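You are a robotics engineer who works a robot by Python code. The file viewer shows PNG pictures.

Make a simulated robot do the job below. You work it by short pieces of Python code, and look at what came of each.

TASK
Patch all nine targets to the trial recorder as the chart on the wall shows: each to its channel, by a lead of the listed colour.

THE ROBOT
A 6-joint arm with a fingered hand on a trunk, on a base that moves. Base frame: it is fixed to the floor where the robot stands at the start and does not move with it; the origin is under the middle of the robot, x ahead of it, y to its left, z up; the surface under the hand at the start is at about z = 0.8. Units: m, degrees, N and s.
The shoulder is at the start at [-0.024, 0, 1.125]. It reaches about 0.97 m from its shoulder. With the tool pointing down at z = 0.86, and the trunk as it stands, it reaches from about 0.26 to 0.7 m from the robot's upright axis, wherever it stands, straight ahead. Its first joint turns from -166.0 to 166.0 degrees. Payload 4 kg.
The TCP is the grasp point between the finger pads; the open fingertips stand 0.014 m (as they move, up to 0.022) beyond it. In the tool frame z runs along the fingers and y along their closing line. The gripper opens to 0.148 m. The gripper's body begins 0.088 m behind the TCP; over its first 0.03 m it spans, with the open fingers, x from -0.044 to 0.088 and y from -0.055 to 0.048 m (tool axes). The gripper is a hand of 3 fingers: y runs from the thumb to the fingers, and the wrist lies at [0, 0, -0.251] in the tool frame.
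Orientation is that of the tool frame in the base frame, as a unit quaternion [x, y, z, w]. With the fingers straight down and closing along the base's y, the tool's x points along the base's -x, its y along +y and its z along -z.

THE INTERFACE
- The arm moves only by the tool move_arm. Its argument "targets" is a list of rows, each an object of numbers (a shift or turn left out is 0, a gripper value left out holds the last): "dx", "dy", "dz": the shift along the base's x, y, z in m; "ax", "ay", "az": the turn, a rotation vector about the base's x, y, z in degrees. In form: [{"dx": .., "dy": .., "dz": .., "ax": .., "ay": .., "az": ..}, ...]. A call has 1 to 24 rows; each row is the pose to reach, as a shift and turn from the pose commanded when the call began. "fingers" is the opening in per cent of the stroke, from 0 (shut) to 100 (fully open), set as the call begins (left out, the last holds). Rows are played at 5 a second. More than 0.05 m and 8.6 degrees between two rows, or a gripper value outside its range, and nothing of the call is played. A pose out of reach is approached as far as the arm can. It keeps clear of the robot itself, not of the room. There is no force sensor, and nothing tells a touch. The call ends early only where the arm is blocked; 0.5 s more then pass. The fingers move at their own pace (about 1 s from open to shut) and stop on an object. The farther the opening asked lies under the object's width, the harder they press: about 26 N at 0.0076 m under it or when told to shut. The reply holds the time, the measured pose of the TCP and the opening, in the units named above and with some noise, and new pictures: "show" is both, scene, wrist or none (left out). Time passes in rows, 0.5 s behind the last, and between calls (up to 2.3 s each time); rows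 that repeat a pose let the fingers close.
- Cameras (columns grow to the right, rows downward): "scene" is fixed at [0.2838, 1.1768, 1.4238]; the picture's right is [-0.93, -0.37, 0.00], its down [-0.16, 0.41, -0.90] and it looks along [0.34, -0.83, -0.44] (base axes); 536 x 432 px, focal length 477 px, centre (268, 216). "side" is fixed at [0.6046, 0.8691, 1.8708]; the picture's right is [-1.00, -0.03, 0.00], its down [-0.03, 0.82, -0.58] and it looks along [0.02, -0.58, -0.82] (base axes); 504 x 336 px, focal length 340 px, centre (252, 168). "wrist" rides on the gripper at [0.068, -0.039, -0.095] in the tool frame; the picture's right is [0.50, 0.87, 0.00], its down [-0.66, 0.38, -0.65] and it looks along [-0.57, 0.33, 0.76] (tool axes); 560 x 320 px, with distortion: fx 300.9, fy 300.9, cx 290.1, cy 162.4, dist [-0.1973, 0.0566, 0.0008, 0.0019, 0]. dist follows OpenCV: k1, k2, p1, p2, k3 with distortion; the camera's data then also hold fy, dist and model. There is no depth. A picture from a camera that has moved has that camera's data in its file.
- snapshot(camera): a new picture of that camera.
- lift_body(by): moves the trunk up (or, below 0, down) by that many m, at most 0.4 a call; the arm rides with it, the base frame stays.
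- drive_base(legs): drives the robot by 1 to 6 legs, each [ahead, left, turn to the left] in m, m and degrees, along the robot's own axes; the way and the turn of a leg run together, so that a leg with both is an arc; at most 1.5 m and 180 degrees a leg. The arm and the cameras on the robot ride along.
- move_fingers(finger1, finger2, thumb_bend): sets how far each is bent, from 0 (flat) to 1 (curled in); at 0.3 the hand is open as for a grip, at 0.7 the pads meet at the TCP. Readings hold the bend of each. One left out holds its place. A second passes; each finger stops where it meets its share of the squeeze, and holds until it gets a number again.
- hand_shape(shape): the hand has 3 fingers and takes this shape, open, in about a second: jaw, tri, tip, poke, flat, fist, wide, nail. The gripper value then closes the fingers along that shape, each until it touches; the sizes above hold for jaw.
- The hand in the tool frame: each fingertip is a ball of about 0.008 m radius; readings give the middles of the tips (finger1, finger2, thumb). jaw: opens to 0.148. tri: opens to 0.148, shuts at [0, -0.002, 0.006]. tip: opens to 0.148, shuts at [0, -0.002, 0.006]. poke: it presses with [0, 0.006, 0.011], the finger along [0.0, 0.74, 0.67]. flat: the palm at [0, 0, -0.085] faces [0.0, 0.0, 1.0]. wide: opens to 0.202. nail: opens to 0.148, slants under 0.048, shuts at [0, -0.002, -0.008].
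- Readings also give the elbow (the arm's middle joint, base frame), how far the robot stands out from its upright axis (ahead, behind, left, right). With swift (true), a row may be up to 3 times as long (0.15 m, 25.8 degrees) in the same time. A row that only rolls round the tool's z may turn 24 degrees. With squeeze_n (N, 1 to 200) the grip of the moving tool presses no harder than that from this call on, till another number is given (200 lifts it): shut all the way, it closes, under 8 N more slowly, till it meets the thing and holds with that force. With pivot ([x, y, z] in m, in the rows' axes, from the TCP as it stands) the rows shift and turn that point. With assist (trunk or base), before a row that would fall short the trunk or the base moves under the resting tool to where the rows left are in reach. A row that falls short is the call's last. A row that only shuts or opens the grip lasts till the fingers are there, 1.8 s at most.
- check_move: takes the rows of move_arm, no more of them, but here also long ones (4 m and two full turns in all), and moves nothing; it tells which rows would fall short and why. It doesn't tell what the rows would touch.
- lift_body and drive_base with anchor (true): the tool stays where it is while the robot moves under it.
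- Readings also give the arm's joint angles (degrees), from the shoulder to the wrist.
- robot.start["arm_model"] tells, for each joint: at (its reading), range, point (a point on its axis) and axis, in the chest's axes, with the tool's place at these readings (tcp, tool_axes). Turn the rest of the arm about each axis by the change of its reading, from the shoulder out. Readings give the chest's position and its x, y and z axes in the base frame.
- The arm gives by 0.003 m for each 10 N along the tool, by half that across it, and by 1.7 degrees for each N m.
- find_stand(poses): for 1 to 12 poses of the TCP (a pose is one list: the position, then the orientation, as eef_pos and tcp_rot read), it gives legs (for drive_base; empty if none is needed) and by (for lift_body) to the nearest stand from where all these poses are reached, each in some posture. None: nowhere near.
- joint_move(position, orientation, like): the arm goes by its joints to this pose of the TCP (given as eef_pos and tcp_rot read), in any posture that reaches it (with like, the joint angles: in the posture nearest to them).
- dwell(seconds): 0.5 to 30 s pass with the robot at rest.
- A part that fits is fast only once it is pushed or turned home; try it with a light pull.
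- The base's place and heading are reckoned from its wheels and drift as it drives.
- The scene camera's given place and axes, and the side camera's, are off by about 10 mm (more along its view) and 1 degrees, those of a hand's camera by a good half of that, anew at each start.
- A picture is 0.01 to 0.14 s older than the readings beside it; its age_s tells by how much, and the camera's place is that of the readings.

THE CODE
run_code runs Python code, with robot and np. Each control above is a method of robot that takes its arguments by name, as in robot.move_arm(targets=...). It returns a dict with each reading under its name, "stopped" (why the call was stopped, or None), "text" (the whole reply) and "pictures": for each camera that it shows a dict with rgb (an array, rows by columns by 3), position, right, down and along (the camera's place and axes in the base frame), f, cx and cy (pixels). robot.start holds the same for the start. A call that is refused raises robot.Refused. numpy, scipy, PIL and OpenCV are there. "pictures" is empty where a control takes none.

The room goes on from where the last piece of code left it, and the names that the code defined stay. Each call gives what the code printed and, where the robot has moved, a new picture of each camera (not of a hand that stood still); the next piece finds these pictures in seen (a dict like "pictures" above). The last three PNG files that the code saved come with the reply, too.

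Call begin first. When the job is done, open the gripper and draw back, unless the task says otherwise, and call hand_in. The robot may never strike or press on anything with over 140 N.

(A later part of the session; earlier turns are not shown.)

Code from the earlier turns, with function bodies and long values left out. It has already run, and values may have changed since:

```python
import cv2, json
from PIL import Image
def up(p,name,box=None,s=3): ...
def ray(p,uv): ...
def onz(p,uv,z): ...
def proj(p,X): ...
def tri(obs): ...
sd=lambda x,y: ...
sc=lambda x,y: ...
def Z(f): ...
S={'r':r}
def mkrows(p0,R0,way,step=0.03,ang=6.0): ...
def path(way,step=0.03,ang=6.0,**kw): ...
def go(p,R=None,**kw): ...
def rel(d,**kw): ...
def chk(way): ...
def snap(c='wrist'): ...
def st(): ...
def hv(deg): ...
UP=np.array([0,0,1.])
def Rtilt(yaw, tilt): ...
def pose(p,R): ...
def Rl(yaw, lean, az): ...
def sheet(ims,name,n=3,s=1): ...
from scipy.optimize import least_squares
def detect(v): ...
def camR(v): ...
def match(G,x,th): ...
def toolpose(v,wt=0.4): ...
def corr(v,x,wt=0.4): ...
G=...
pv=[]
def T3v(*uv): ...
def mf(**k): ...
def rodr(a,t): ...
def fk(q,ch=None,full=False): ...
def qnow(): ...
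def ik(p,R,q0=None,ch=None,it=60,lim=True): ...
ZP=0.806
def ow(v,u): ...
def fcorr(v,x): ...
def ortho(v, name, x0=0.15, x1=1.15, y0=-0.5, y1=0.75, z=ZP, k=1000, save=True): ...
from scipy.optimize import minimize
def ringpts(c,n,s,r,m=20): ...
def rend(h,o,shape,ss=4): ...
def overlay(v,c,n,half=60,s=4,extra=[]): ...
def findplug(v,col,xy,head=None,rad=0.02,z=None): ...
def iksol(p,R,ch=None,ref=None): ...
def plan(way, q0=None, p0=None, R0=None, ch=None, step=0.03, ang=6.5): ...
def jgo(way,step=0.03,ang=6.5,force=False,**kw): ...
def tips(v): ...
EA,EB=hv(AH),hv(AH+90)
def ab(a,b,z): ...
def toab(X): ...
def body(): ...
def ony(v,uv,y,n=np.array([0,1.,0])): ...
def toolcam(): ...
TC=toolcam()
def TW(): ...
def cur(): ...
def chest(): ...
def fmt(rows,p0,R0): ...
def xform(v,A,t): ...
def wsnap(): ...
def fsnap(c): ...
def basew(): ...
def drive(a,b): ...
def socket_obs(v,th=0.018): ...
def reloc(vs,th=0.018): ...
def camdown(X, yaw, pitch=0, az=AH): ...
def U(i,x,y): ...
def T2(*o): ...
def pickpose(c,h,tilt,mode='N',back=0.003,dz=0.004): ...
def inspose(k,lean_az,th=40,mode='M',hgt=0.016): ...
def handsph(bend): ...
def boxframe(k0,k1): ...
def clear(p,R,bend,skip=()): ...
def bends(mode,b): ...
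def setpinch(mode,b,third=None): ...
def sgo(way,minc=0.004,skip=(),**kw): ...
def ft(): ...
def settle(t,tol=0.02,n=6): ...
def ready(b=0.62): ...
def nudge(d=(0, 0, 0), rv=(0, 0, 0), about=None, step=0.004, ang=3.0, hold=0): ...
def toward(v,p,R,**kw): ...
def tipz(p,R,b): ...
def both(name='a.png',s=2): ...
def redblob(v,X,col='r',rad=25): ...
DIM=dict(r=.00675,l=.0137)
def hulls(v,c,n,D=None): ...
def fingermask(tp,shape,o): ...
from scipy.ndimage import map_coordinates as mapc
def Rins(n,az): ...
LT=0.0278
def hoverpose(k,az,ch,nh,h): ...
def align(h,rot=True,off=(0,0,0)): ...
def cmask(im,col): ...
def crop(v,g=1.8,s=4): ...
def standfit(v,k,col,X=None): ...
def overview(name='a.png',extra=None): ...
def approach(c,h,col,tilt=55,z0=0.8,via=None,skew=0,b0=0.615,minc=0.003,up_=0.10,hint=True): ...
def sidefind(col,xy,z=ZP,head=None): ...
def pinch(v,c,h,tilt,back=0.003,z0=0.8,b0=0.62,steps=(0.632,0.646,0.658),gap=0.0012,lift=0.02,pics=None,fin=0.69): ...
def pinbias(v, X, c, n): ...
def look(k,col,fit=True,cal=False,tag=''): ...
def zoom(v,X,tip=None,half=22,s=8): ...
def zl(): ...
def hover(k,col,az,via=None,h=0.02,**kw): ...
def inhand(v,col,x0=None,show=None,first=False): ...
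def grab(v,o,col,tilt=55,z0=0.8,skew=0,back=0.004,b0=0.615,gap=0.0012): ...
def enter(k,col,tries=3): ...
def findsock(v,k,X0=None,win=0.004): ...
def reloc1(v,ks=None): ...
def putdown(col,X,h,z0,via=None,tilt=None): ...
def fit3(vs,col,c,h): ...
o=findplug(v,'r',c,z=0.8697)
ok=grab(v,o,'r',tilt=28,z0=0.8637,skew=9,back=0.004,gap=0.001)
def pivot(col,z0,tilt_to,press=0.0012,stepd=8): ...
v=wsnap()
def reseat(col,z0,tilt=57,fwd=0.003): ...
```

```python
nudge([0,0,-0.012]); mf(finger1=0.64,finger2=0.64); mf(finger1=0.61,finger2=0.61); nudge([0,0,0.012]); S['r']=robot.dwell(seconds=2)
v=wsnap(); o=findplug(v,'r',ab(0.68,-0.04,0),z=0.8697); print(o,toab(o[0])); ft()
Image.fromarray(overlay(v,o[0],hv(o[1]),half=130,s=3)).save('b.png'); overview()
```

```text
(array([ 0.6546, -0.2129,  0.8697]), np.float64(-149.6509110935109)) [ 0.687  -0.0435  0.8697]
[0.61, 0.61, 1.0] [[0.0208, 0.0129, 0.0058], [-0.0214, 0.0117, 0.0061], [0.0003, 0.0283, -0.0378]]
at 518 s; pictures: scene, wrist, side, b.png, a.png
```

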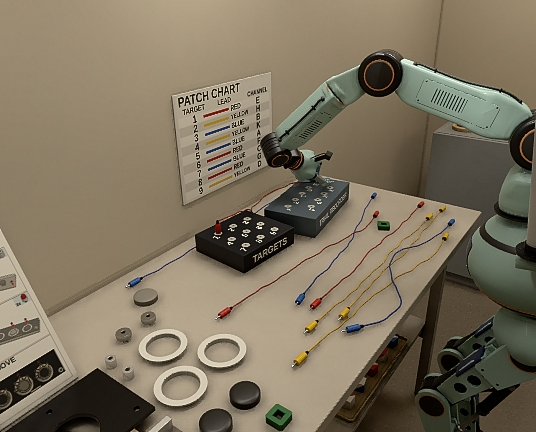

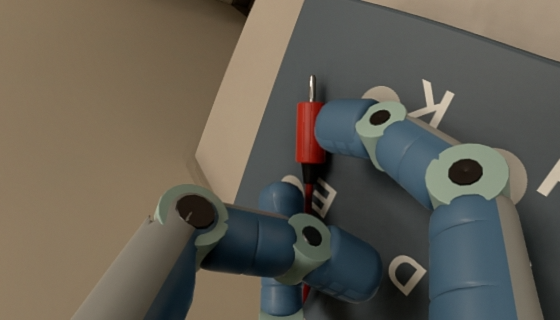

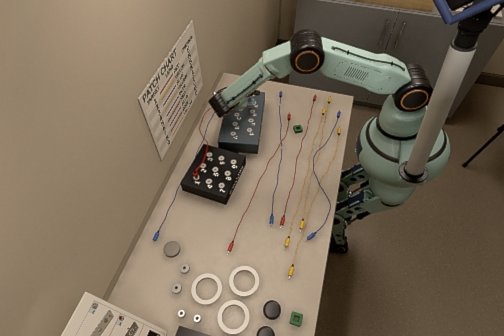

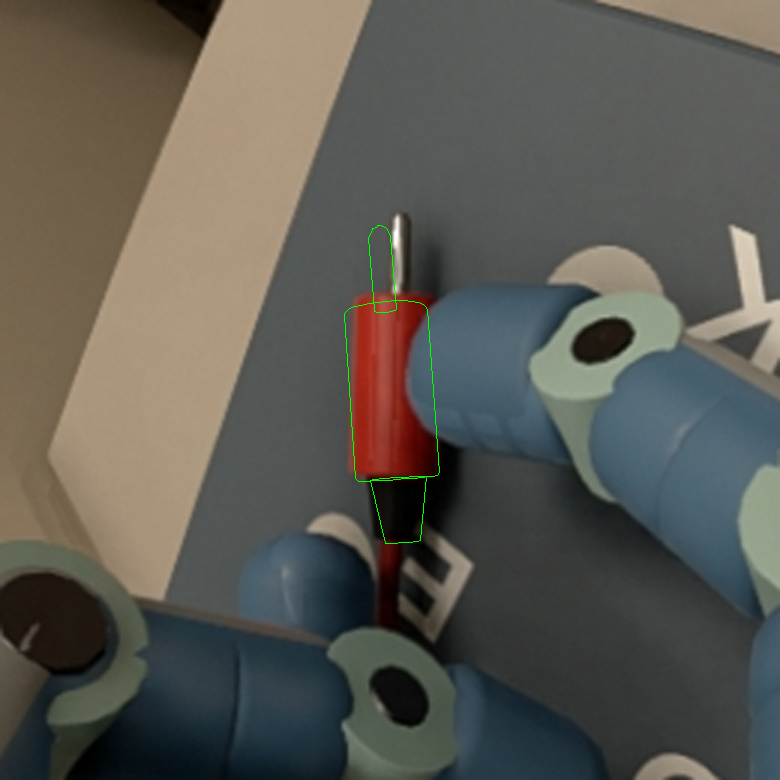

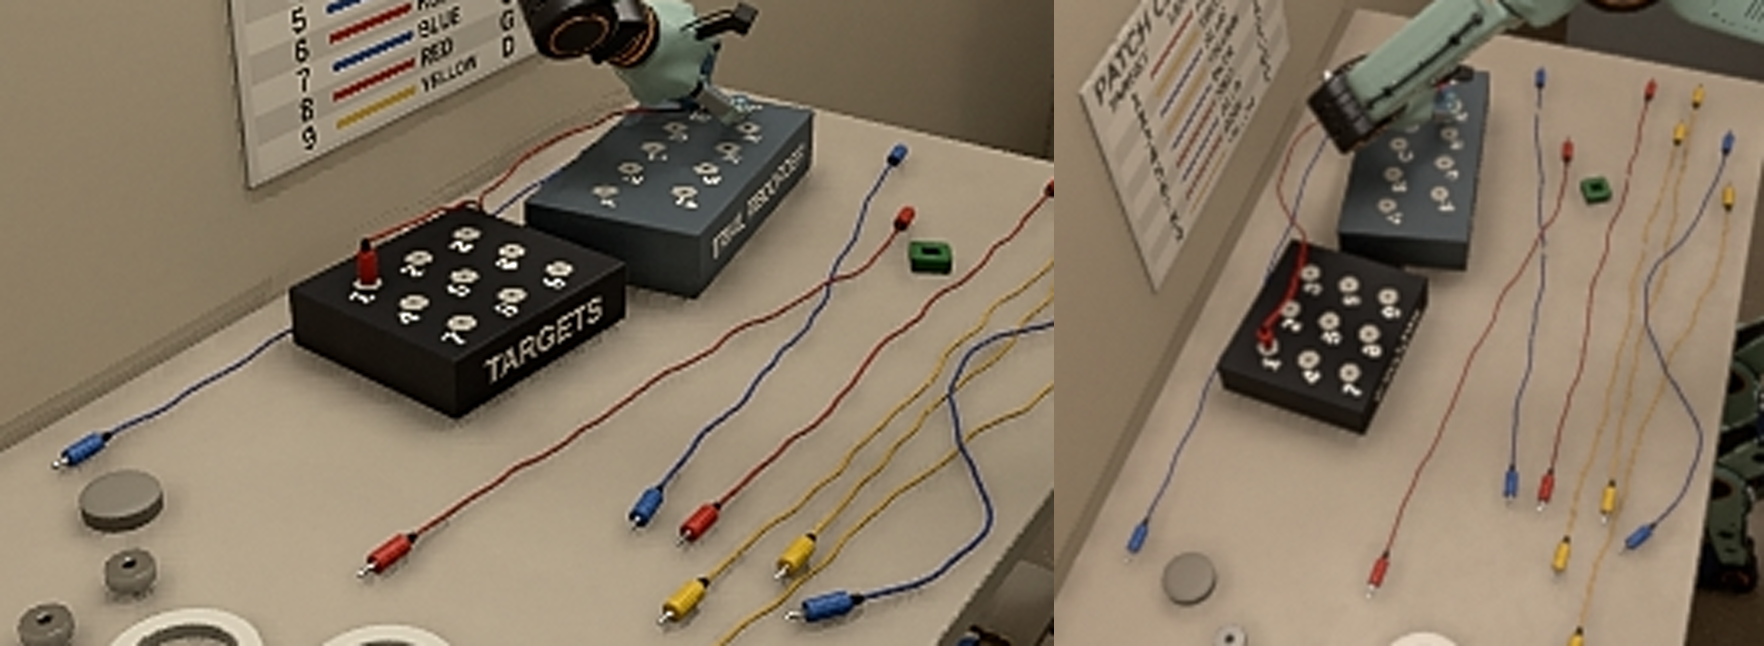

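```python
def findplug(v,col,xy,head=None,rad=0.02,z=None):
    z=ZP if z is None else z
    k=2000;L=rad+0.03
    om=cmask(ortho(v,None,xy[0]-L,xy[0]+L,xy[1]-L,xy[1]+L,z,k,False),col)
    m=cv2.morphologyEx((om>0.5).astype(np.uint8),cv2.MORPH_OPEN,cv2.getStructuringElement(2,(15,15)))
    n,lab,stt,cen=cv2.connectedComponentsWithStats(m)
    c=[(np.array([xy[0]+L-(cen[i][1]+.5)/k,xy[1]+L-(cen[i][0]+.5)/k]),i) for i in range(1,n) if stt[i,4]>400]
    if not c: print('no plug found'); return None
    c0,i=min(c,key=lambda t:np.linalg.norm(t[0]-np.array(xy[:2])))
    u=proj(v,[*c0,z])[0]; H=int(0.04*v['f']/np.linalg.norm(v['position']-[*c0,z]))
    o=np.maximum(u.astype(int)-H,0); cr=v['rgb'][o[1]:int(u[1])+H,o[0]:int(u[0])+H]
    mc,mk=cmask(cr,col),cmask(cr,'k')
    keep=1-fingermask(S['r']['fingertips'],mc.shape,o).astype(np.float32) if 'dist' in v else 1
    def cost(x):
        h=hulls(v,np.array([x[0]/1000,x[1]/1000,z]),hv(x[2]*3)); b=rend(h[0],o,mc.shape); t=rend(h[1],o,mc.shape)
        return float((keep*(b*(1-t)*(1-2*mc)+0.5*t*(1-2*mk))).sum())
    hs=np.arange(0,360,15) if head is None else head+np.arange(-30,31,10)
    h0=min(hs,key=lambda h:cost([*(c0*1000),h/3])); x0=np.r_[c0*1000,h0/3]
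    for kk in (2,0.7): x0=minimize(cost,x0,method='Nelder-Mead',options=dict(initial_simplex=np.vstack([x0,x0+np.eye(3)*kk]),xatol=0.03,fatol=0.3)).x
    return np.array([x0[0]/1000,x0[1]/1000,z]),(x0[2]*3+180)%360-180
ZP=0.8065
o=findplug(v,'r',ab(0.68,-0.04,0),z=0.8702); print(o)
for hh in [-135,-145,-155]:
  for t in [45,55]:
    p,R=pickpose(o[0],hh,t); print(hh,t,iksol(p,R),clear(p,R,[.62,.62,1]))
```

```text
(array([ 0.654 , -0.2116,  0.8702]), np.float64(-153.92790761168624))
-135 45 (array([ -6.6821,  61.3279,  55.2691, -35.3305,  87.5303, -41.1708]), True) {'rbox': -0.0005}
-135 55 (array([ -8.6036,  69.1138,  44.4959, -41.186 ,  98.4456, -42.0041]), True) {'rbox': -0.0021}
-145 45 (array([ -4.9701,  66.6849,  43.6268, -30.75  ,  96.4909, -38.654 ]), True) {'wall': 0.0151, 'rbox': -0.0005}
-145 55 (array([ -6.6083,  80.0045,  21.089 , -38.1915, 112.5078, -44.4315]), True) {'wall': -0.0043, 'rbox': -0.0021}
-155 45 (array([ -3.0542,  74.0733,  27.8626, -26.7234, 107.2591, -36.1633]), True) {'wall': -0.0069, 'rbox': -0.0005}
-155 55 (array([ -4.4397,  80.7895,  18.8262, -31.754 , 117.8547, -37.7339]), False) {'wall': -0.0298, 'rbox': -0.0021}
at 518 s; pictures: none, as the robot has not moved
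```

```python
S['r']=robot.move_arm(targets=Z(1),squeeze_n=13)
nudge([0,0,0.015],step=0.008)
v,o=approach(o[0],o[1],'r',tilt=53,z0=0.8642,skew=15,up_=0.015)
print(grab(v,o,'r',tilt=53,z0=0.8637,skew=-139-o[1],back=0.002,gap=0.001))
```

```text
pos [0.6568, -0.2092, 0.8953] q [-7.6, 69.3, 0.0, 40.8, -38.7, 101.4, -42.3] w 0.0365 [0.61, 0.61, 0.99] [[0.0208, 0.0129, 0.0058], [-0.0214, 0.0117, 0.0061], [0.0003, 0.0283, -0.0378]] base [0.1384, 0.0036, -14.7] t 521.9
plug (array([ 0.653 , -0.2114,  0.8702]), np.float64(-157.67035316284267)) {'wall': 0.0066, 'rbox': -0.0011}
[[ 20.8  12.9   5.8 -21.4  11.7   6.1]
 [ 17.6  10.    4.9 -17.7   9.5   5.6]
 [ 14.    8.4   5.3 -15.8   9.    5.4]
 [ 19.4   6.    7.7 -10.3   8.2   6.1]
 [ 15.4   7.    8.  -10.4   6.1   7.2]
 [ 18.1   9.6   8.9  -6.8   9.1   6.3]]
in hand [0.0052 0.0126 0.0104] [37.8  0.5] tips along -0.0002 off axis 0.0042 sep 0.025
True
at 532 s; pictures: scene, wrist, side, b.png, a.png
```

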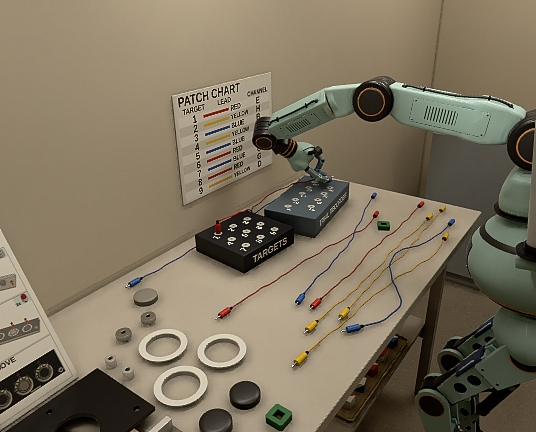

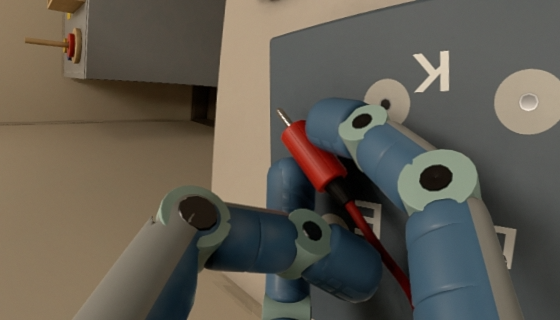

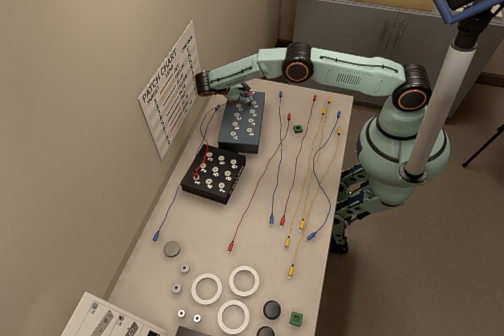

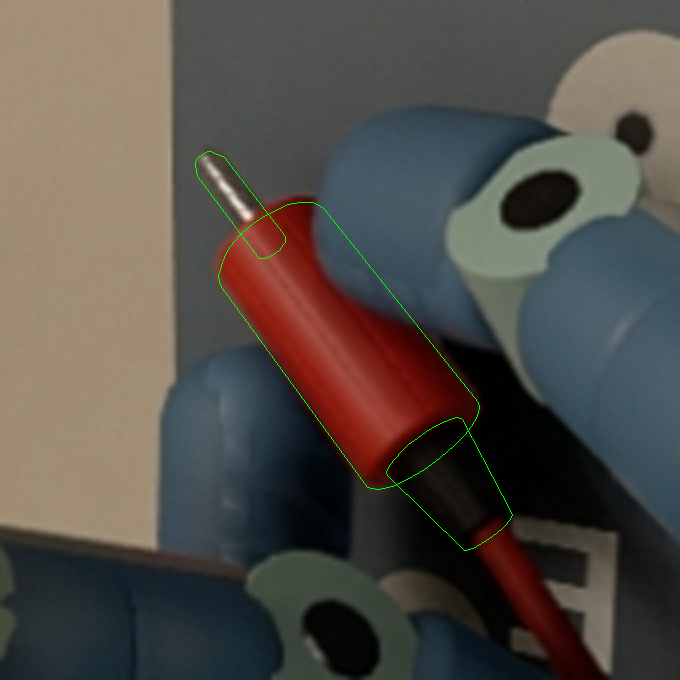

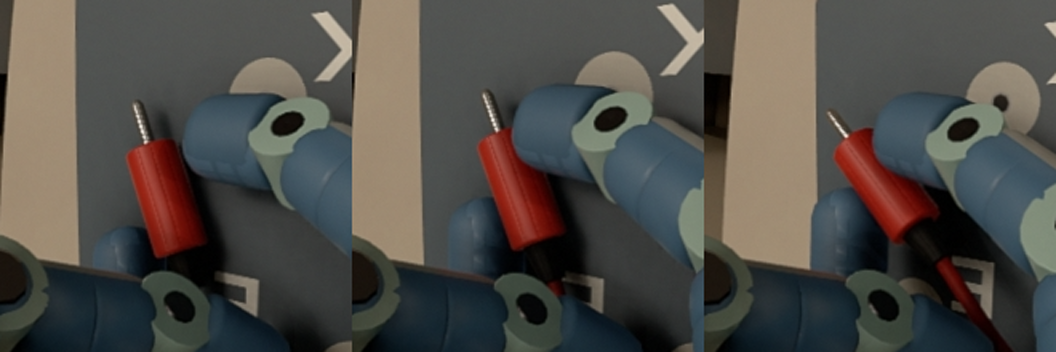

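```python
def calpin(k,col):
    L=S['L']; e=L['d']*[1,1,0]; e/=np.linalg.norm(e); sd_=np.cross(UP,e)
    Xc=L['X']+sd_*0.0055-e*0.003; T=Xc-L['d']*(0.005/-L['d'][2])*1.0
    nudge(T-L['tip']); S['pb']=np.array([1.0,1.2]); look(k,col,cal=True,tag='cal'); return zl()
def prep(k,col):
    look(k,col); align(0.010); look(k,col)
    if np.abs(S['L']['n'][:2]).max()>0.03: align(0.010); look(k,col)
    i1=calpin(k,col); align(0.0035,False); look(k,col,tag='pre'); i2=zl()
    L=S['L']; i3=overlay(L['v'],L['c'],L['n'],half=88,s=2); sheet([i1,i2,i3],'a.png',3,1.5)
p0,R0=cur()
hover('E','r',130,via=[(p0+UP*0.05-EA*0.01,R0)],ang=5)
prep('E','r'); ft()
```

```text
insert clearance {'rbox': 0.0095}
pos [0.6774, -0.2069, 0.9102] q [-2.6, 31.8, 0.0, 110.7, -94.3, 22.4, 124.7] w 0.0394 [0.62, 0.69, 1.0] [[0.0186, 0.0096, 0.0097], [-0.0067, 0.0091, 0.0061], [0.0003, 0.0283, -0.0378]] base [0.1384, 0.0036, -14.7] t 540.6
 far -4.2 side -3.8 h 18.8 | tilt [-6.7  7.2] ih [ 4.8 13.5 12.4] [47.6  0.5] sock [ 1.5 -1.9] 72 pb [0.6 1. ]
 far -3.9 side -3.8 h 18.9 | tilt [-6.7  7.1] ih [ 4.8 13.5 12.4] [47.6  0.5] sock [ 1.4 -1.7] 72 pb [0.6 1. ]
 far 0.8 side 0.0 h 10.3 | tilt [-0.3  0.6] ih [ 4.9 13.5 12.5] [48.   0.5] sock [ 1.  -1.3] 72 pb [0.6 1. ]
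cal far -14.6 side 5.3 h 6.4 | tilt [-0.2  0.5] ih [ 4.9 13.5 12.5] [47.9  0.4] sock [ 2.1 -2.1] 66 pb [2.5 1.5]
pre far -1.0 side 1.2 h 2.4 | tilt [-0.2  0.4] ih [ 4.9 13.5 12.5] [47.9  0.4] sock [ 1.5 -3.2] 67 pb [2.5 1.5]
[0.62, 0.69, 1.0] [[0.0186, 0.0096, 0.0097], [-0.0067, 0.0091, 0.0061], [0.0003, 0.0283, -0.0378]]
at 545 s; pictures: scene, wrist, side, b.png, a.png
```

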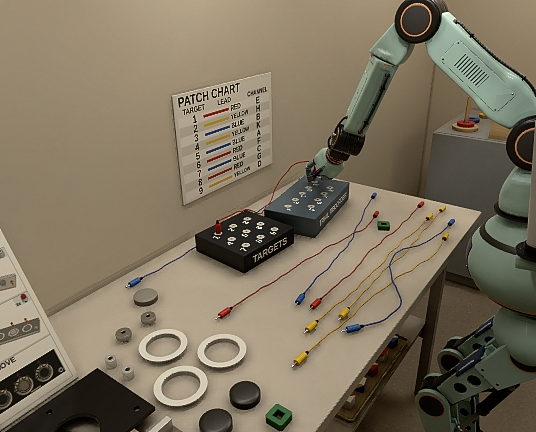

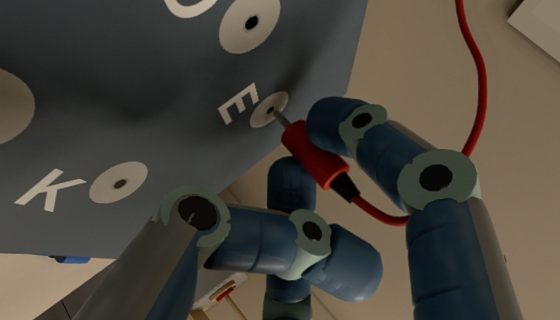

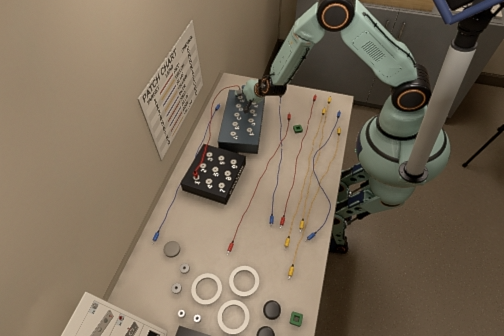

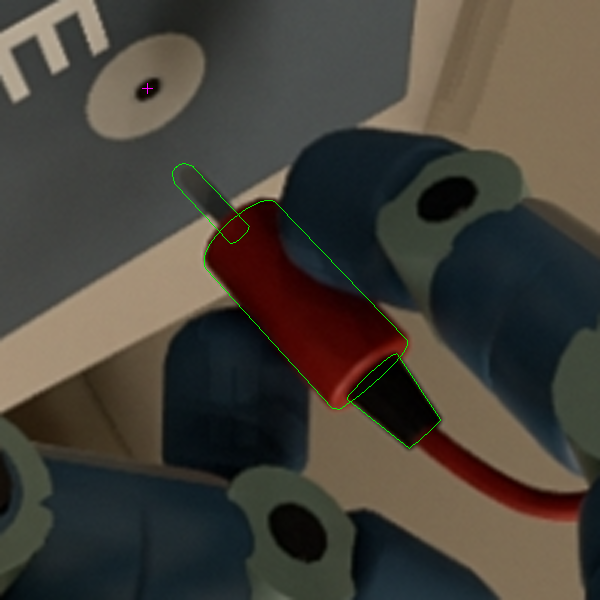

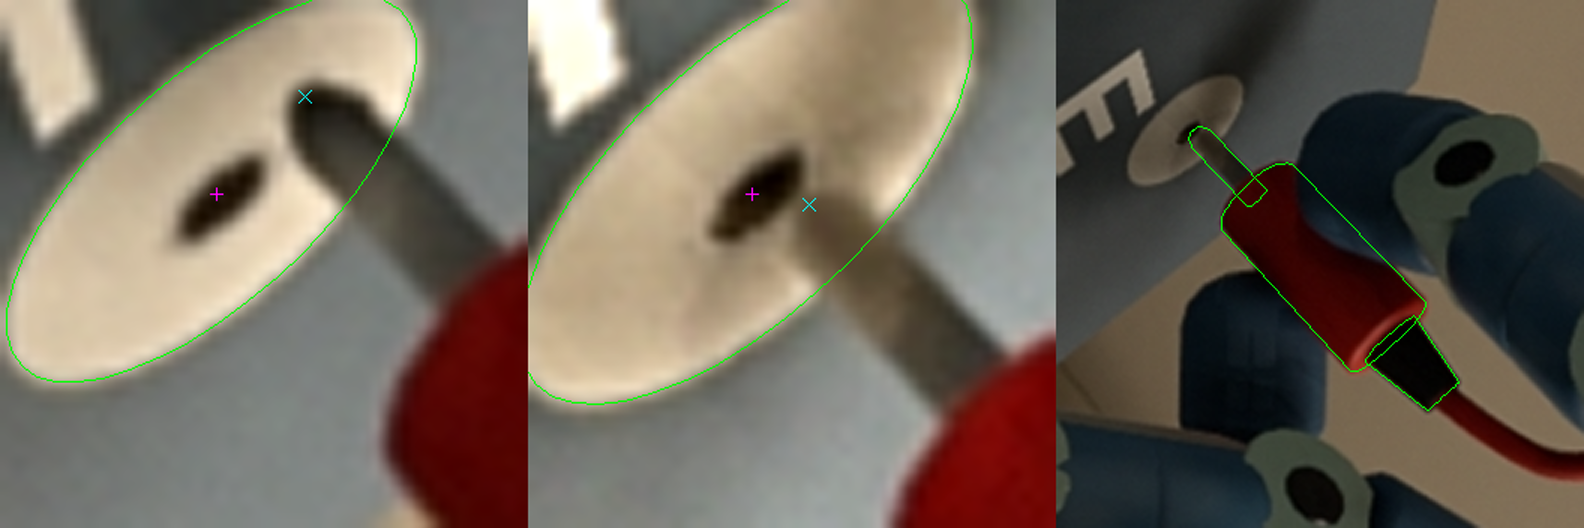

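```python
def look(k,col,fit=True,cal=False,tag=''):
    v=wsnap(); p,R=v['tool']
    if fit: S['ih']=inhand(v,col,S['ih'][2])
    c,n,x=S['ih']; X=findsock(v,k,S.get('X0'),win=0.004 if S.get('X0') is not None else 0.006); ok=X is not None
    if S.get('X0') is None: S['Xs']=[]
    if ok:
        S['Xs'].append(X); S['X0']=np.mean(S['Xs'],0); Xp=X
        dv=X-v['position']; dv/=np.linalg.norm(dv); X=X+dv*((S['X0']-X)@dv)
    else: X=(G[k] if S.get('X0') is None else S['X0']).copy()
    if cal and ok:
        b=pinbias(v,Xp,c,n)
        if b is not None: S['pb']=b*1.0-np.array([0.3,0.4])
    tip=p+R@(c+n*LT); u=proj(v,tip)[0]+S['pb']; o,d=ray(v,u); tip=o+d*(np.linalg.norm(tip-o)+S['dd']); nw=R@n
    e=np.array([d[0],d[1],0]); e/=np.linalg.norm(e); E=tip-X
    print('%s far %.1f side %.1f h %.1f | tilt'%(tag,E@e*1000,E@np.cross(UP,e)*1000,E[2]*1000),np.degrees(nw[:2]).round(1),'ih',(c*1000).round(1),(x[3:]*2).round(1),S['last'][1] if ok else 0,S['pb'] if cal else '')
    S['L']=dict(v=v,X=X,tip=tip,n=nw,c=p+R@c,o=o,d=d,ok=ok,h=E[2],lat=np.linalg.norm(E[:2]),e=e)
    return v
S['Xs']=[G['E']+np.array([a,b,0])/1000 for a,b in [(1.4,-1.7),(1,-1.3),(2.1,-2.1),(1.5,-3.2)]]; S['pb']=np.array([2.2,1.1])
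def down(k,col,n,dz=0.001,steer=True):
    ims=[]
    for i in range(n):
        L=S['L']; c_=(L['X']-L['tip'])*[1,1,0]*(0.7 if (L['h']>0.0012 and steer) else 0)
        nudge(c_-UP*dz,step=0.002); look(k,col,tag='down'); ims.append(zl())
    return ims
look('E','r'); align(0.003,False); look('E','r'); ims=[zl()]+down('E','r',5); sheet(ims,'a.png',3,1.3)
```

```text
far -0.4 side 1.3 h 1.9 | tilt [-0.2  0.4] ih [ 4.9 13.5 12.5] [47.9  0.4] 67 
 far -0.8 side -0.2 h 3.7 | tilt [-0.2  0.5] ih [ 4.9 13.5 12.5] [47.9  0.4] 68 
down far 0.4 side -0.0 h 2.4 | tilt [-0.2  0.5] ih [ 4.9 13.5 12.5] [47.9  0.4] 68 
down far 0.8 side -0.6 h 1.1 | tilt [-0.3  0.4] ih [ 4.9 13.5 12.5] [47.9  0.4] 67 
down far 1.0 side -0.7 h 1.5 | tilt [0.  0.4] ih [ 4.9 13.5 12.6] [47.6  0.5] 68 
down far 0.1 side -0.2 h 0.7 | tilt [-1.   1.2] ih [ 4.9 14.2 12.8] [48.9  0.3] 67 
down far -1.4 side -0.2 h 1.0 | tilt [-2.1  1.3] ih [ 5.2 15.  12.8] [49.8 -0.4] 68
at 548 s; pictures: scene, wrist, side, a.png
```

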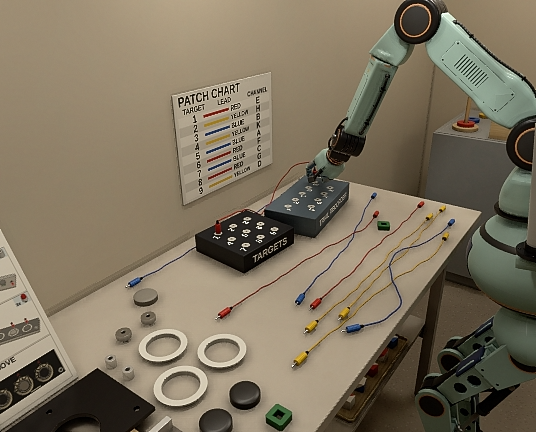

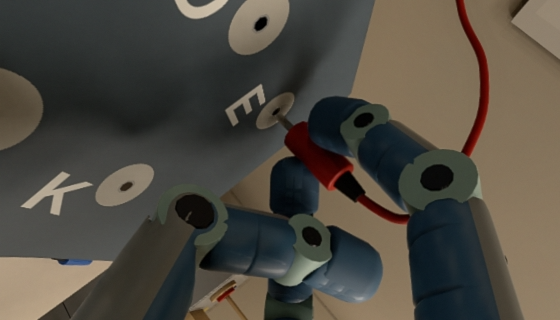

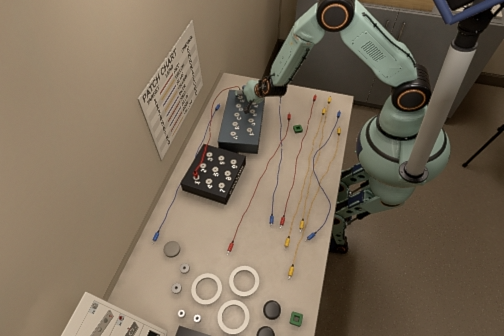

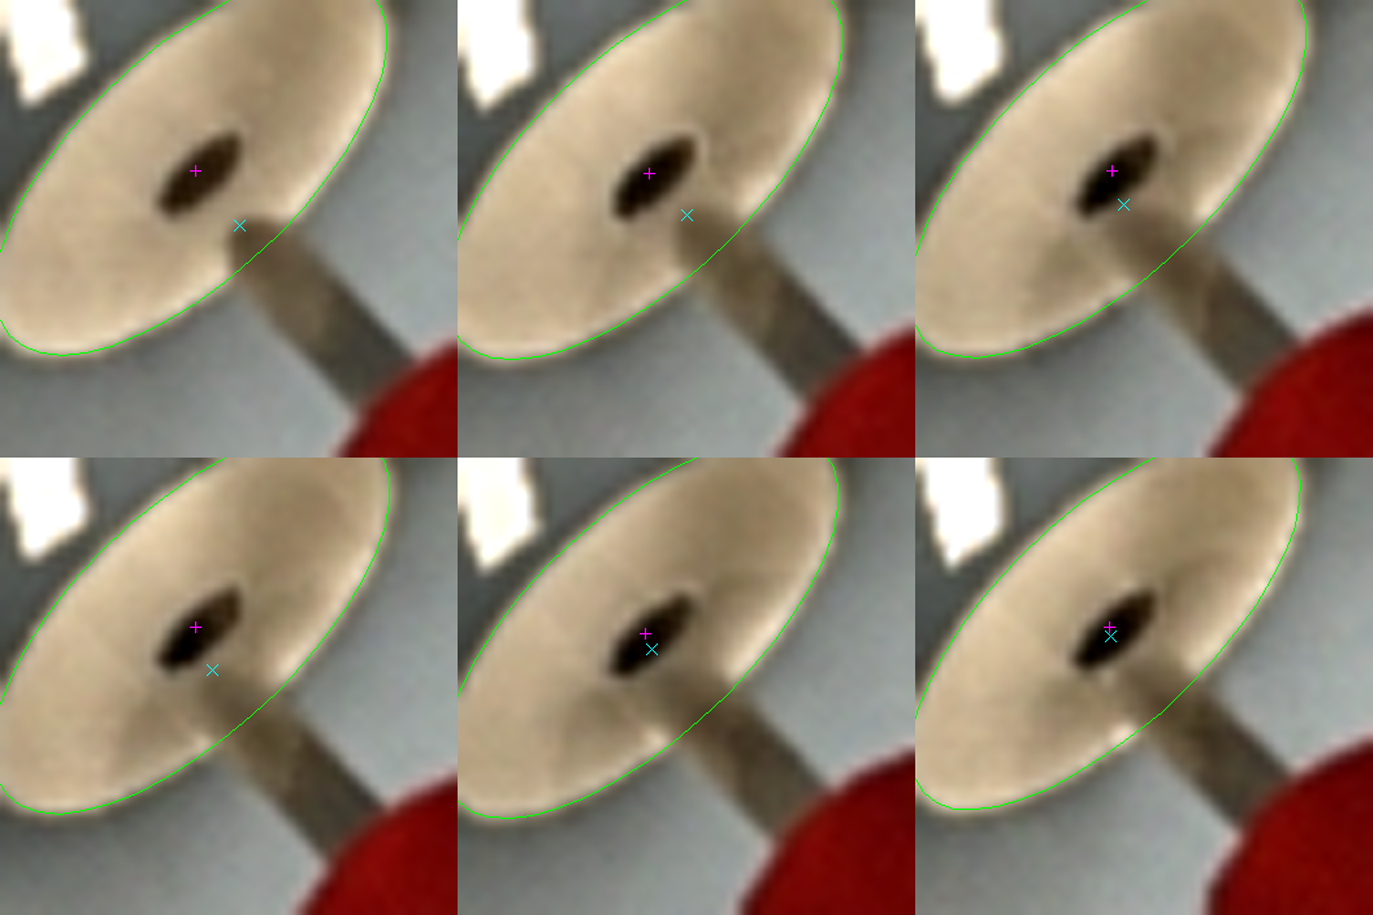

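```python
vc=S['L']['v']; tpc=np.array(S['r']['fingertips'])
nudge(UP*0.006,step=0.002); vfree=wsnap(); ft()
D0=dict(r=.00675,l=.0137,rb0=.0045,rb1=.0028,lb=.0102,rp=.0018,lt=.0274,ch=0.0004)
def contour(v,c,n,D):
    # outline points (3-D) with outward directions and part labels; fixed count
    w_=c-v['position']; w_/=np.linalg.norm(w_); a=np.cross(n,w_); a/=np.linalg.norm(a); b=np.cross(a,n)   # b: away from the camera
    r,l=D['r'],D['l']; Pn=[];Nn=[];lab=[]
    def add(X,N,k): Pn.append(X);Nn.append(N);lab.append(k)
    for sg in (1,-1):
        for s in np.linspace(-l+.002,l-.002,10): add(c+n*s+a*sg*r,a*sg,0)
        for t in np.linspace(.4,.9,4): add(c+n*(-l-t*D['lb'])+a*sg*(D['rb0']+(D['rb1']-D['rb0'])*t),a*sg,1)
        for s in np.linspace(l+.0055,D['lt']-.003,5): add(c+n*s+a*sg*D['rp'],a*sg,2)
    def arc(s,rr,sgn,angs,k):
        C=c+n*s; ww=C-v['position']; side=-sgn*np.sign(ww@n)*1.0
        for t in np.radians(angs): add(C+rr*(a*np.sin(t)+b*side*np.cos(t)),n*sgn,k)
    arc(l,r-D['ch']*.5,1,[-58,-48,-38,-28,28,38,48,58],3)
    arc(-l-D['lb'],D['rb1'],-1,[-55,-45,45,55],4)
    arc(-l,r-D['ch']*.5,-1,[-66,-56,56,66],5)
    add(c+n*D['lt'],n,6);add(c+n*D['lt'],n,6)
    return np.array(Pn),np.array(Nn),np.array(lab)
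def edgeobs(v,c,n,D,W,occ=None):
    Pn,Nn,lab=contour(v,c,n,D); u=proj(v,Pn); nn=proj(v,Pn+Nn*0.0005)-u; nn/=np.linalg.norm(nn,axis=1)[:,None]
    im=v['rgb'].astype(np.float32); ss=np.arange(-W-2,W+2.01,0.25); out=np.zeros(len(u)); wt=np.zeros(len(u))
    for i in range(len(u)):
        q=u[i]+np.outer(ss,nn[i])
        if occ is not None and occ[int(u[i][1]+.5),int(u[i][0]+.5)]: continue
        pr=np.stack([mapc(im[...,j],[q[:,1],q[:,0]],order=1) for j in range(3)],1)
        g=np.linalg.norm(pr[12:]-pr[:-12],axis=1)*np.exp(-0.5*(ss[6:-6]/(W*1.0))**2)
        if lab[i] in (2,6): g=g*(pr[:-12].max(1)<max(60,1.25*pr[-1].max()))
        j=g.argmax(); A,B=pr[j],pr[j+12]; con=np.linalg.norm(A-B)
        if con<9: continue
        t=np.clip((pr[j:j+13]-B)@(A-B)/con**2,0,1); out[i]=ss[j]+0.25*(t.sum()-0.5); wt[i]=min(1,con/30)
    return u+nn*out[:,None],nn,wt,lab
def unit(x): return x/np.linalg.norm(x)
def fitdims(items,D):
    keys=['r','l','rb0','rb1','lb','rp','lt']; x=np.r_[[D[k] for k in keys],np.concatenate([[c[0],c[1],h/1000] for v,c,h in items])]
    def unp(x): return dict(D,**dict(zip(keys,x[:7]))),[(np.array([*x[7+3*i:9+3*i],ZP]),hv(x[9+3*i]*1000)) for i in range(len(items))]
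    for W in (2.5,1.5,1.5):
        Dx,ps=unp(x); ob=[edgeobs(it[0],*p_,Dx,W) for it,p_ in zip(items,ps)]
        def res(x):
            Dx,ps=unp(x); return np.concatenate([((proj(it[0],contour(it[0],*p_,Dx)[0])-o[0])*o[1]).sum(1)*o[2]/0.3 for it,p_,o in zip(items,ps,ob)])
        s=least_squares(res,x,loss='cauchy',x_scale=0.001); x=s.x
    print('median res px',np.median(np.abs(s.fun[s.fun!=0]))*0.3); return unp(x)[0]
items=[]
for q in pv:
    for col,xy in (('r',(0.521,0.342)),('b',(0.56,0.338))):
        o_=findplug(dict(q),col,xy,80); items.append((q,o_[0],o_[1]))
items+= [(pv[1],*findplug(pv[1],'y',(0.508,0.421),72))]
DD=fitdims(items,D0); print(DD)
```

```text
[0.61, 0.69, 1.0] [[0.0186, 0.0096, 0.0097], [-0.0049, 0.0095, 0.0051], [0.0003, 0.0283, -0.0378]]
median res px 0.1081928202785502
{'r': np.float64(0.006628476445388789), 'l': np.float64(0.013491926769260556), 'rb0': np.float64(0.004273794878569817), 'rb1': np.float64(0.0027745045346643515), 'lb': np.float64(0.010098966340452103), 'rp': np.float64(0.0017384122044984782), 'lt': np.float64(0.02763001366044781), 'ch': 0.0004}
at 549 s; pictures: scene, wrist, side
```

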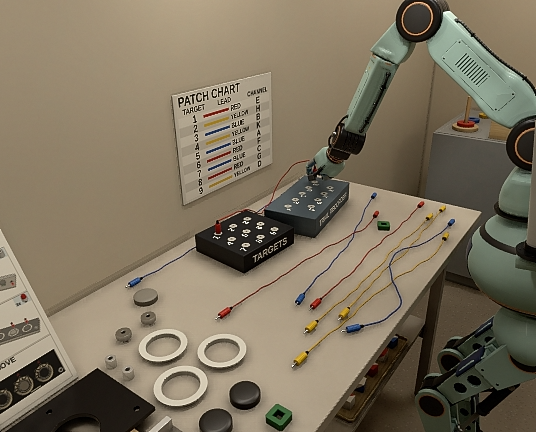

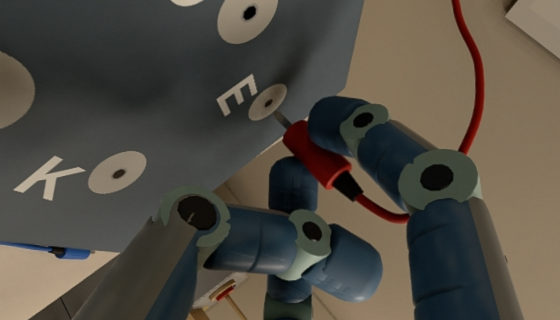

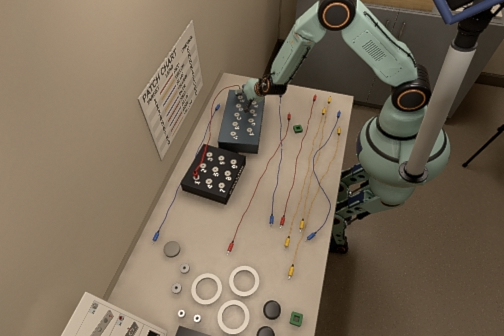

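```python
DIM.update(r=DD['r'],l=DD['l']); LT=DD['lt']
def geo(x):
    th,ps=np.radians(x[3]*2),np.radians(x[4]*2)
    return x[:3]/1000,np.array([np.sin(ps),-np.sin(th)*np.cos(ps),np.cos(th)*np.cos(ps)])
def efit(v,x0,tp,sx=0.0008,dbg=False):
    q=dict(TC); q['rgb']=v['rgb']; tp=np.array(tp); occ=cv2.dilate(fingermask(tp,(320,560),np.zeros(2)),np.ones((5,5),np.uint8))
    m=(tp[0]+tp[1])/2; xm=m[0]*0.95+S.get('xb',0); d=unit(tp[0]-tp[1]); x=x0.copy()
    for W in (3.0,2.5,1.5,1.5):
        ob=edgeobs(q,*geo(x),DD,W,occ)
        def res(x):
            c,n=geo(x); e=((proj(q,contour(q,c,n,DD)[0])-ob[0])*ob[1]).sum(1)*ob[2]/0.35
            e=np.sign(e)*np.sqrt(2*np.log1p(e*e/2))
            return np.r_[e,((c+n*((m-c)@n))[0]-xm)/sx,np.degrees(n@d)/6]
        s=least_squares(res,x); x=s.x
    c,n=geo(x); J=s.jac; cov=np.linalg.inv(J.T@J)
    wv=unit(c-q['position']); g=np.array([((lambda cn:cn[0]+cn[1]*LT)(geo(x+np.eye(5)[i]*1e-3))-(c+n*LT))@wv/1e-3 for i in range(5)])
    S['efit']=dict(sd=np.sqrt(g@cov@g),n=int(((np.abs(s.fun[:-2])<1.5)&(ob[2]>0)).sum()),tot=int((ob[2]>0).sum()))
    if dbg:
        u=proj(q,c)[0].astype(int); o=u-80; im=cv2.resize(np.clip(v['rgb'][o[1]:o[1]+160,o[0]:o[0]+160]*1.5,0,255).astype(np.uint8),None,fx=5,fy=5,interpolation=cv2.INTER_CUBIC)
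        for h in hulls(q,c,n): cv2.polylines(im,[np.round((h-o+0.5)*5-0.5).astype(np.int32)],True,(0,255,0),1)
        for u_,w_,f_ in zip(ob[0],ob[2],s.fun):
            if w_>0: cv2.circle(im,tuple(np.round((u_-o+0.5)*5-0.5).astype(int).tolist()),2,(0,255,255) if abs(f_)<1.5 else (255,0,255),-1)
        S['dbg']=im
    return c,n,x
ims=[]
for vv_,tp in ((vc,tpc),(vfree,S['r']['fingertips'])):
  for sx in (0.01,0.0008):
    c,n,x=efit(vv_,S['ih'][2],tp,sx,True); p,R=vv_['tool']; tip=p+R@(c+n*LT); X=findsock(vv_,'E',S['X0'])
    print(sx,(c*1000).round(1),(x[3:]*2).round(1),S['efit'],'tip-X',((tip-X)*1000).round(1),'far',((tip-X)@S['L']['e']*1000).round(1),'tilt',np.degrees((R@n)[:2]).round(1))
  ims.append(S['dbg'])
sheet(ims,'a.png',2)
```

```text
0.01 [ 7.1 13.6  9.8] [46.7 -2.5] {'sd': np.float64(0.0002873571333688679), 'n': 43, 'tot': 45} tip-X [-1.4  3.7  1.3] far -3.9 tilt [-1.7 -2.4]
0.0008 [ 7.  13.6  9.9] [46.8 -2.5] {'sd': np.float64(0.0002874577812920146), 'n': 43, 'tot': 45} tip-X [-1.4  3.6  1.3] far -3.8 tilt [-1.7 -2.3]
0.01 [ 7.2 12.6 10. ] [43.1 -3.9] {'sd': np.float64(0.00023407163128080292), 'n': 46, 'tot': 46} tip-X [-0.8  0.   5.1] far -0.2 tilt [-0.4 -5.9]
0.0008 [ 7.1 12.7 10.1] [43.3 -3.8] {'sd': np.float64(0.0002342216705945484), 'n': 46, 'tot': 46} tip-X [-0.8 -0.   5. ] far -0.1 tilt [-0.5 -5.8]
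at 549 s; pictures: a.png
```

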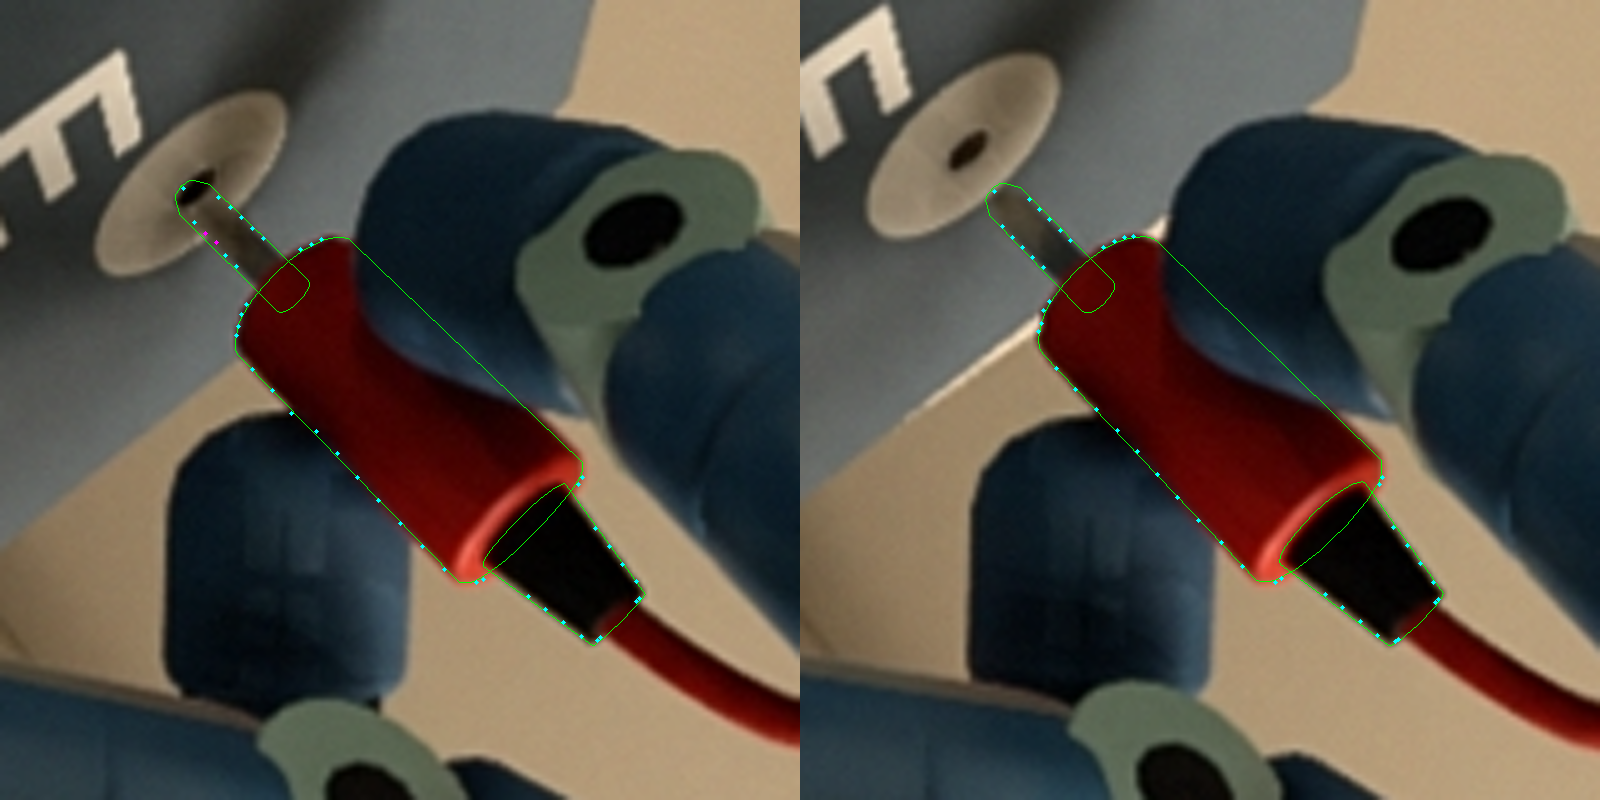

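```python
_eo=edgeobs
def edgeobs(v,c,n,D,W,occ=None):
    u,nn,wt,lab=_eo(v,c,n,D,W,occ); wt=wt*(lab!=6)*np.where(lab==2,0.6,1); return u,nn,wt,lab
def look(k,col,fit=True,tag='',coarse=False):
    v=wsnap(); p,R=v['tool']
    if coarse: S['ih']=inhand(v,col,S['ih'][2])
    if fit: S['ih']=efit(v,S['ih'][2],S['r']['fingertips'],dbg=True)
    c,n,x=S['ih']; X=findsock(v,k,S.get('X0'),win=0.004 if S.get('X0') is not None else 0.006); ok=X is not None
    if S.get('X0') is None: S['Xs']=[]
    if ok:
        S['Xs'].append(X); S['X0']=np.mean(S['Xs'],0)
        dv=unit(X-v['position']); X=X+dv*((S['X0']-X)@dv)
    else: X=(G[k] if S.get('X0') is None else S['X0']).copy()
    tip=p+R@(c+n*LT); o=v['position']; d=unit(tip-o); tip=tip+d*S['dd']; nw=R@n
    e=unit(d*[1,1,0]); E=tip-X
    print('%s far %.1f side %.1f h %.1f | tilt'%(tag,E@e*1000,E@np.cross(UP,e)*1000,E[2]*1000),np.degrees(nw[:2]).round(1),'ih',(c*1000).round(1),(x[3:]*2).round(1),S['efit']['n'],'/',S['efit']['tot'],'disc',S['last'][1] if ok else 0)
    S['L']=dict(v=v,X=X,tip=tip,n=nw,c=p+R@c,o=o,d=d,ok=ok,h=E[2],lat=np.linalg.norm(E[:2]),e=e)
    return v
S['dd']=0.0013
look('E','r'); align(0.005); look('E','r'); align(0.003,False); look('E','r'); ims=[zl()]+down('E','r',5); sheet(ims,'a.png',3,1.3)
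```

```text
far -0.5 side -0.8 h 5.4 | tilt [-0.4 -6.3] ih [ 7.2 12.7 10. ] [42.9 -4.1] 44 / 44 disc 67
 far 1.2 side -0.1 h 4.9 | tilt [-0.2  0.3] ih [ 7.2 12.7 10. ] [43.3 -3.9] 44 / 44 disc 68
 far -0.4 side 1.0 h 2.8 | tilt [-0.3  0.4] ih [ 7.2 12.6 10. ] [43.3 -3.8] 44 / 44 disc 68
down far 0.4 side -0.9 h 1.2 | tilt [-0.2  0.5] ih [ 7.2 12.7 10. ] [43.3 -3.8] 44 / 44 disc 68
down far 0.4 side 0.5 h 0.8 | tilt [-0.4 -0.2] ih [ 7.3 12.7  9.9] [43.  -4.4] 44 / 44 disc 68
down far 0.4 side 0.3 h 0.4 | tilt [ 0.  -1.5] ih [ 7.3 13.1  9.7] [41.7 -5. ] 43 / 43 disc 68
down far -0.3 side 0.3 h 0.6 | tilt [-0.3 -1.4] ih [ 7.5 13.6  9.4] [42.1 -5. ] 44 / 44 disc 68
down far -0.4 side 0.3 h 0.6 | tilt [-1.  -0.9] ih [ 7.7 13.8  9.2] [42.9 -5.3] 44 / 44 disc 68
at 553 s; pictures: scene, wrist, side, a.png
```

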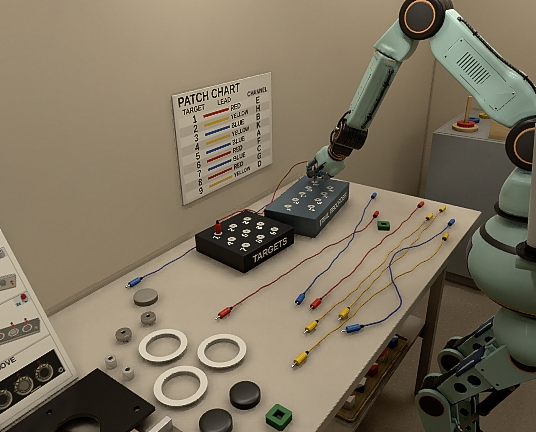

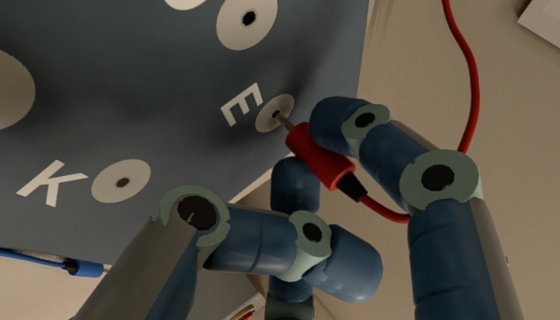

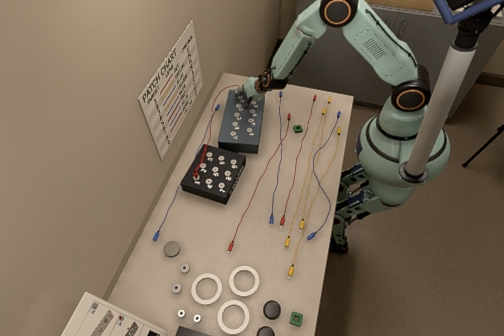

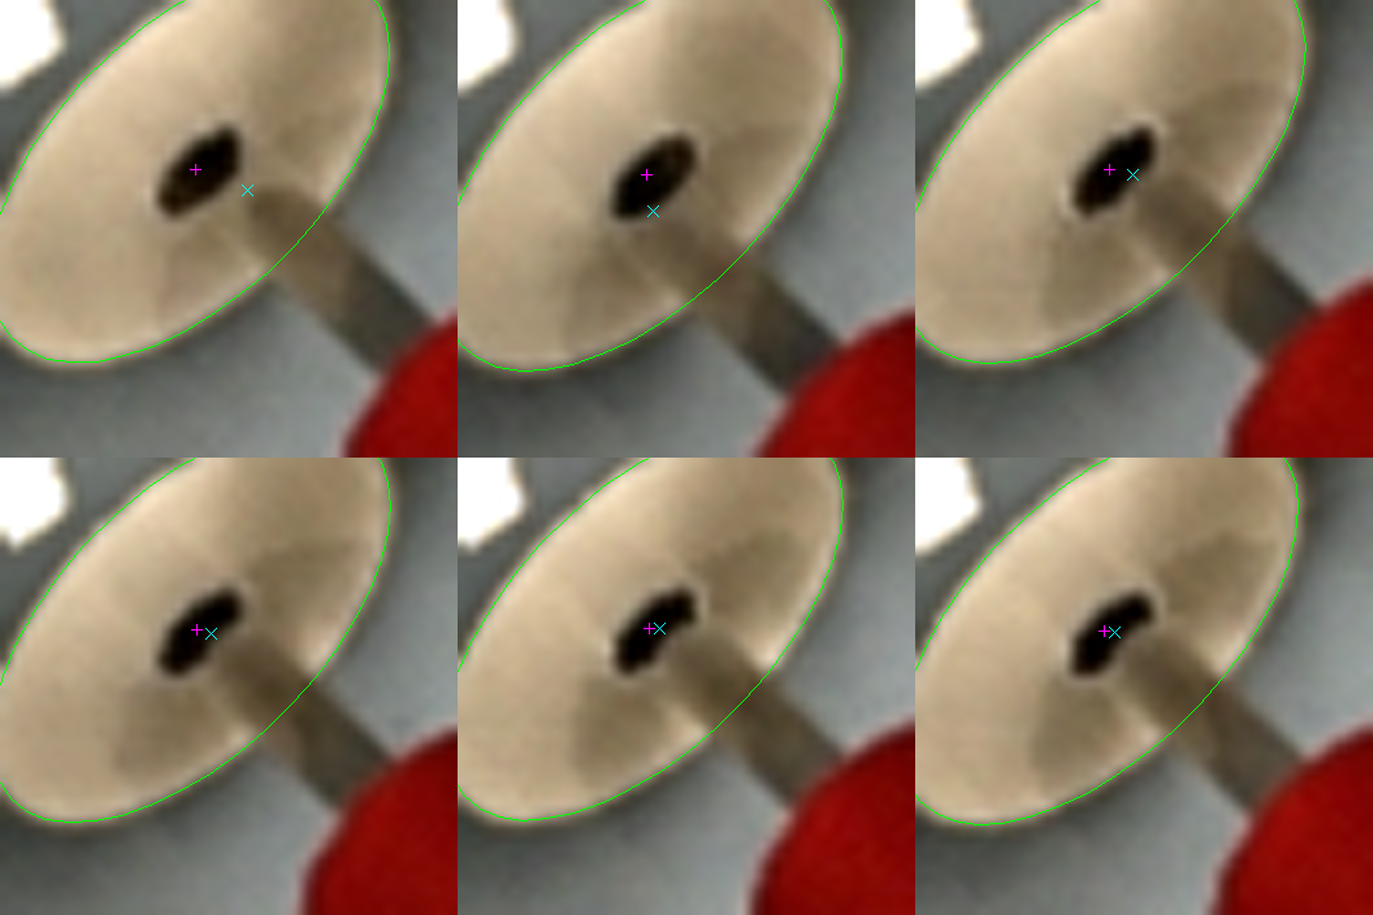

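```python
ims=[]; e=S['L']['e']
nudge(UP*0.002); look('E','r',tag='ease'); ims.append(zl())
for i in range(3):
    L=S['L']; sd_=np.cross(UP,e); nudge(-e*0.0008-sd_*((L['tip']-L['X'])@sd_)*0.6); look('E','r',tag='drag'); ims.append(zl())
ims+=down('E','r',2,steer=False)
sheet(ims,'a.png',3,1.3)
```

```text
ease far 0.0 side 0.3 h 0.7 | tilt [-0.2 -2.1] ih [ 7.6 13.4  9.5] [41.5 -5.5] 43 / 43 disc 68
drag far -2.6 side -0.2 h -0.6 | tilt [-0.1 -0.7] ih [ 7.5 12.9  9.8] [42.5 -4.4] 43 / 44 disc 69
drag far -2.3 side 1.0 h -0.2 | tilt [ 0.1 -0.5] ih [ 7.5 12.7  9.8] [42.5 -4.2] 44 / 44 disc 69
drag far -1.7 side 0.1 h -0.5 | tilt [ 0.  -0.4] ih [ 7.5 12.7  9.8] [42.6 -4.1] 44 / 44 disc 69
down far -2.4 side -0.1 h -0.5 | tilt [ 0.3 -0.9] ih [ 7.6 12.7  9.7] [42.  -4.3] 44 / 44 disc 68
down far -1.6 side 0.2 h -1.5 | tilt [ 1.  -2.5] ih [ 7.5 12.8  9.6] [40.4 -4.8] 45 / 45 disc 68
at 557 s; pictures: scene, wrist, side, a.png
```

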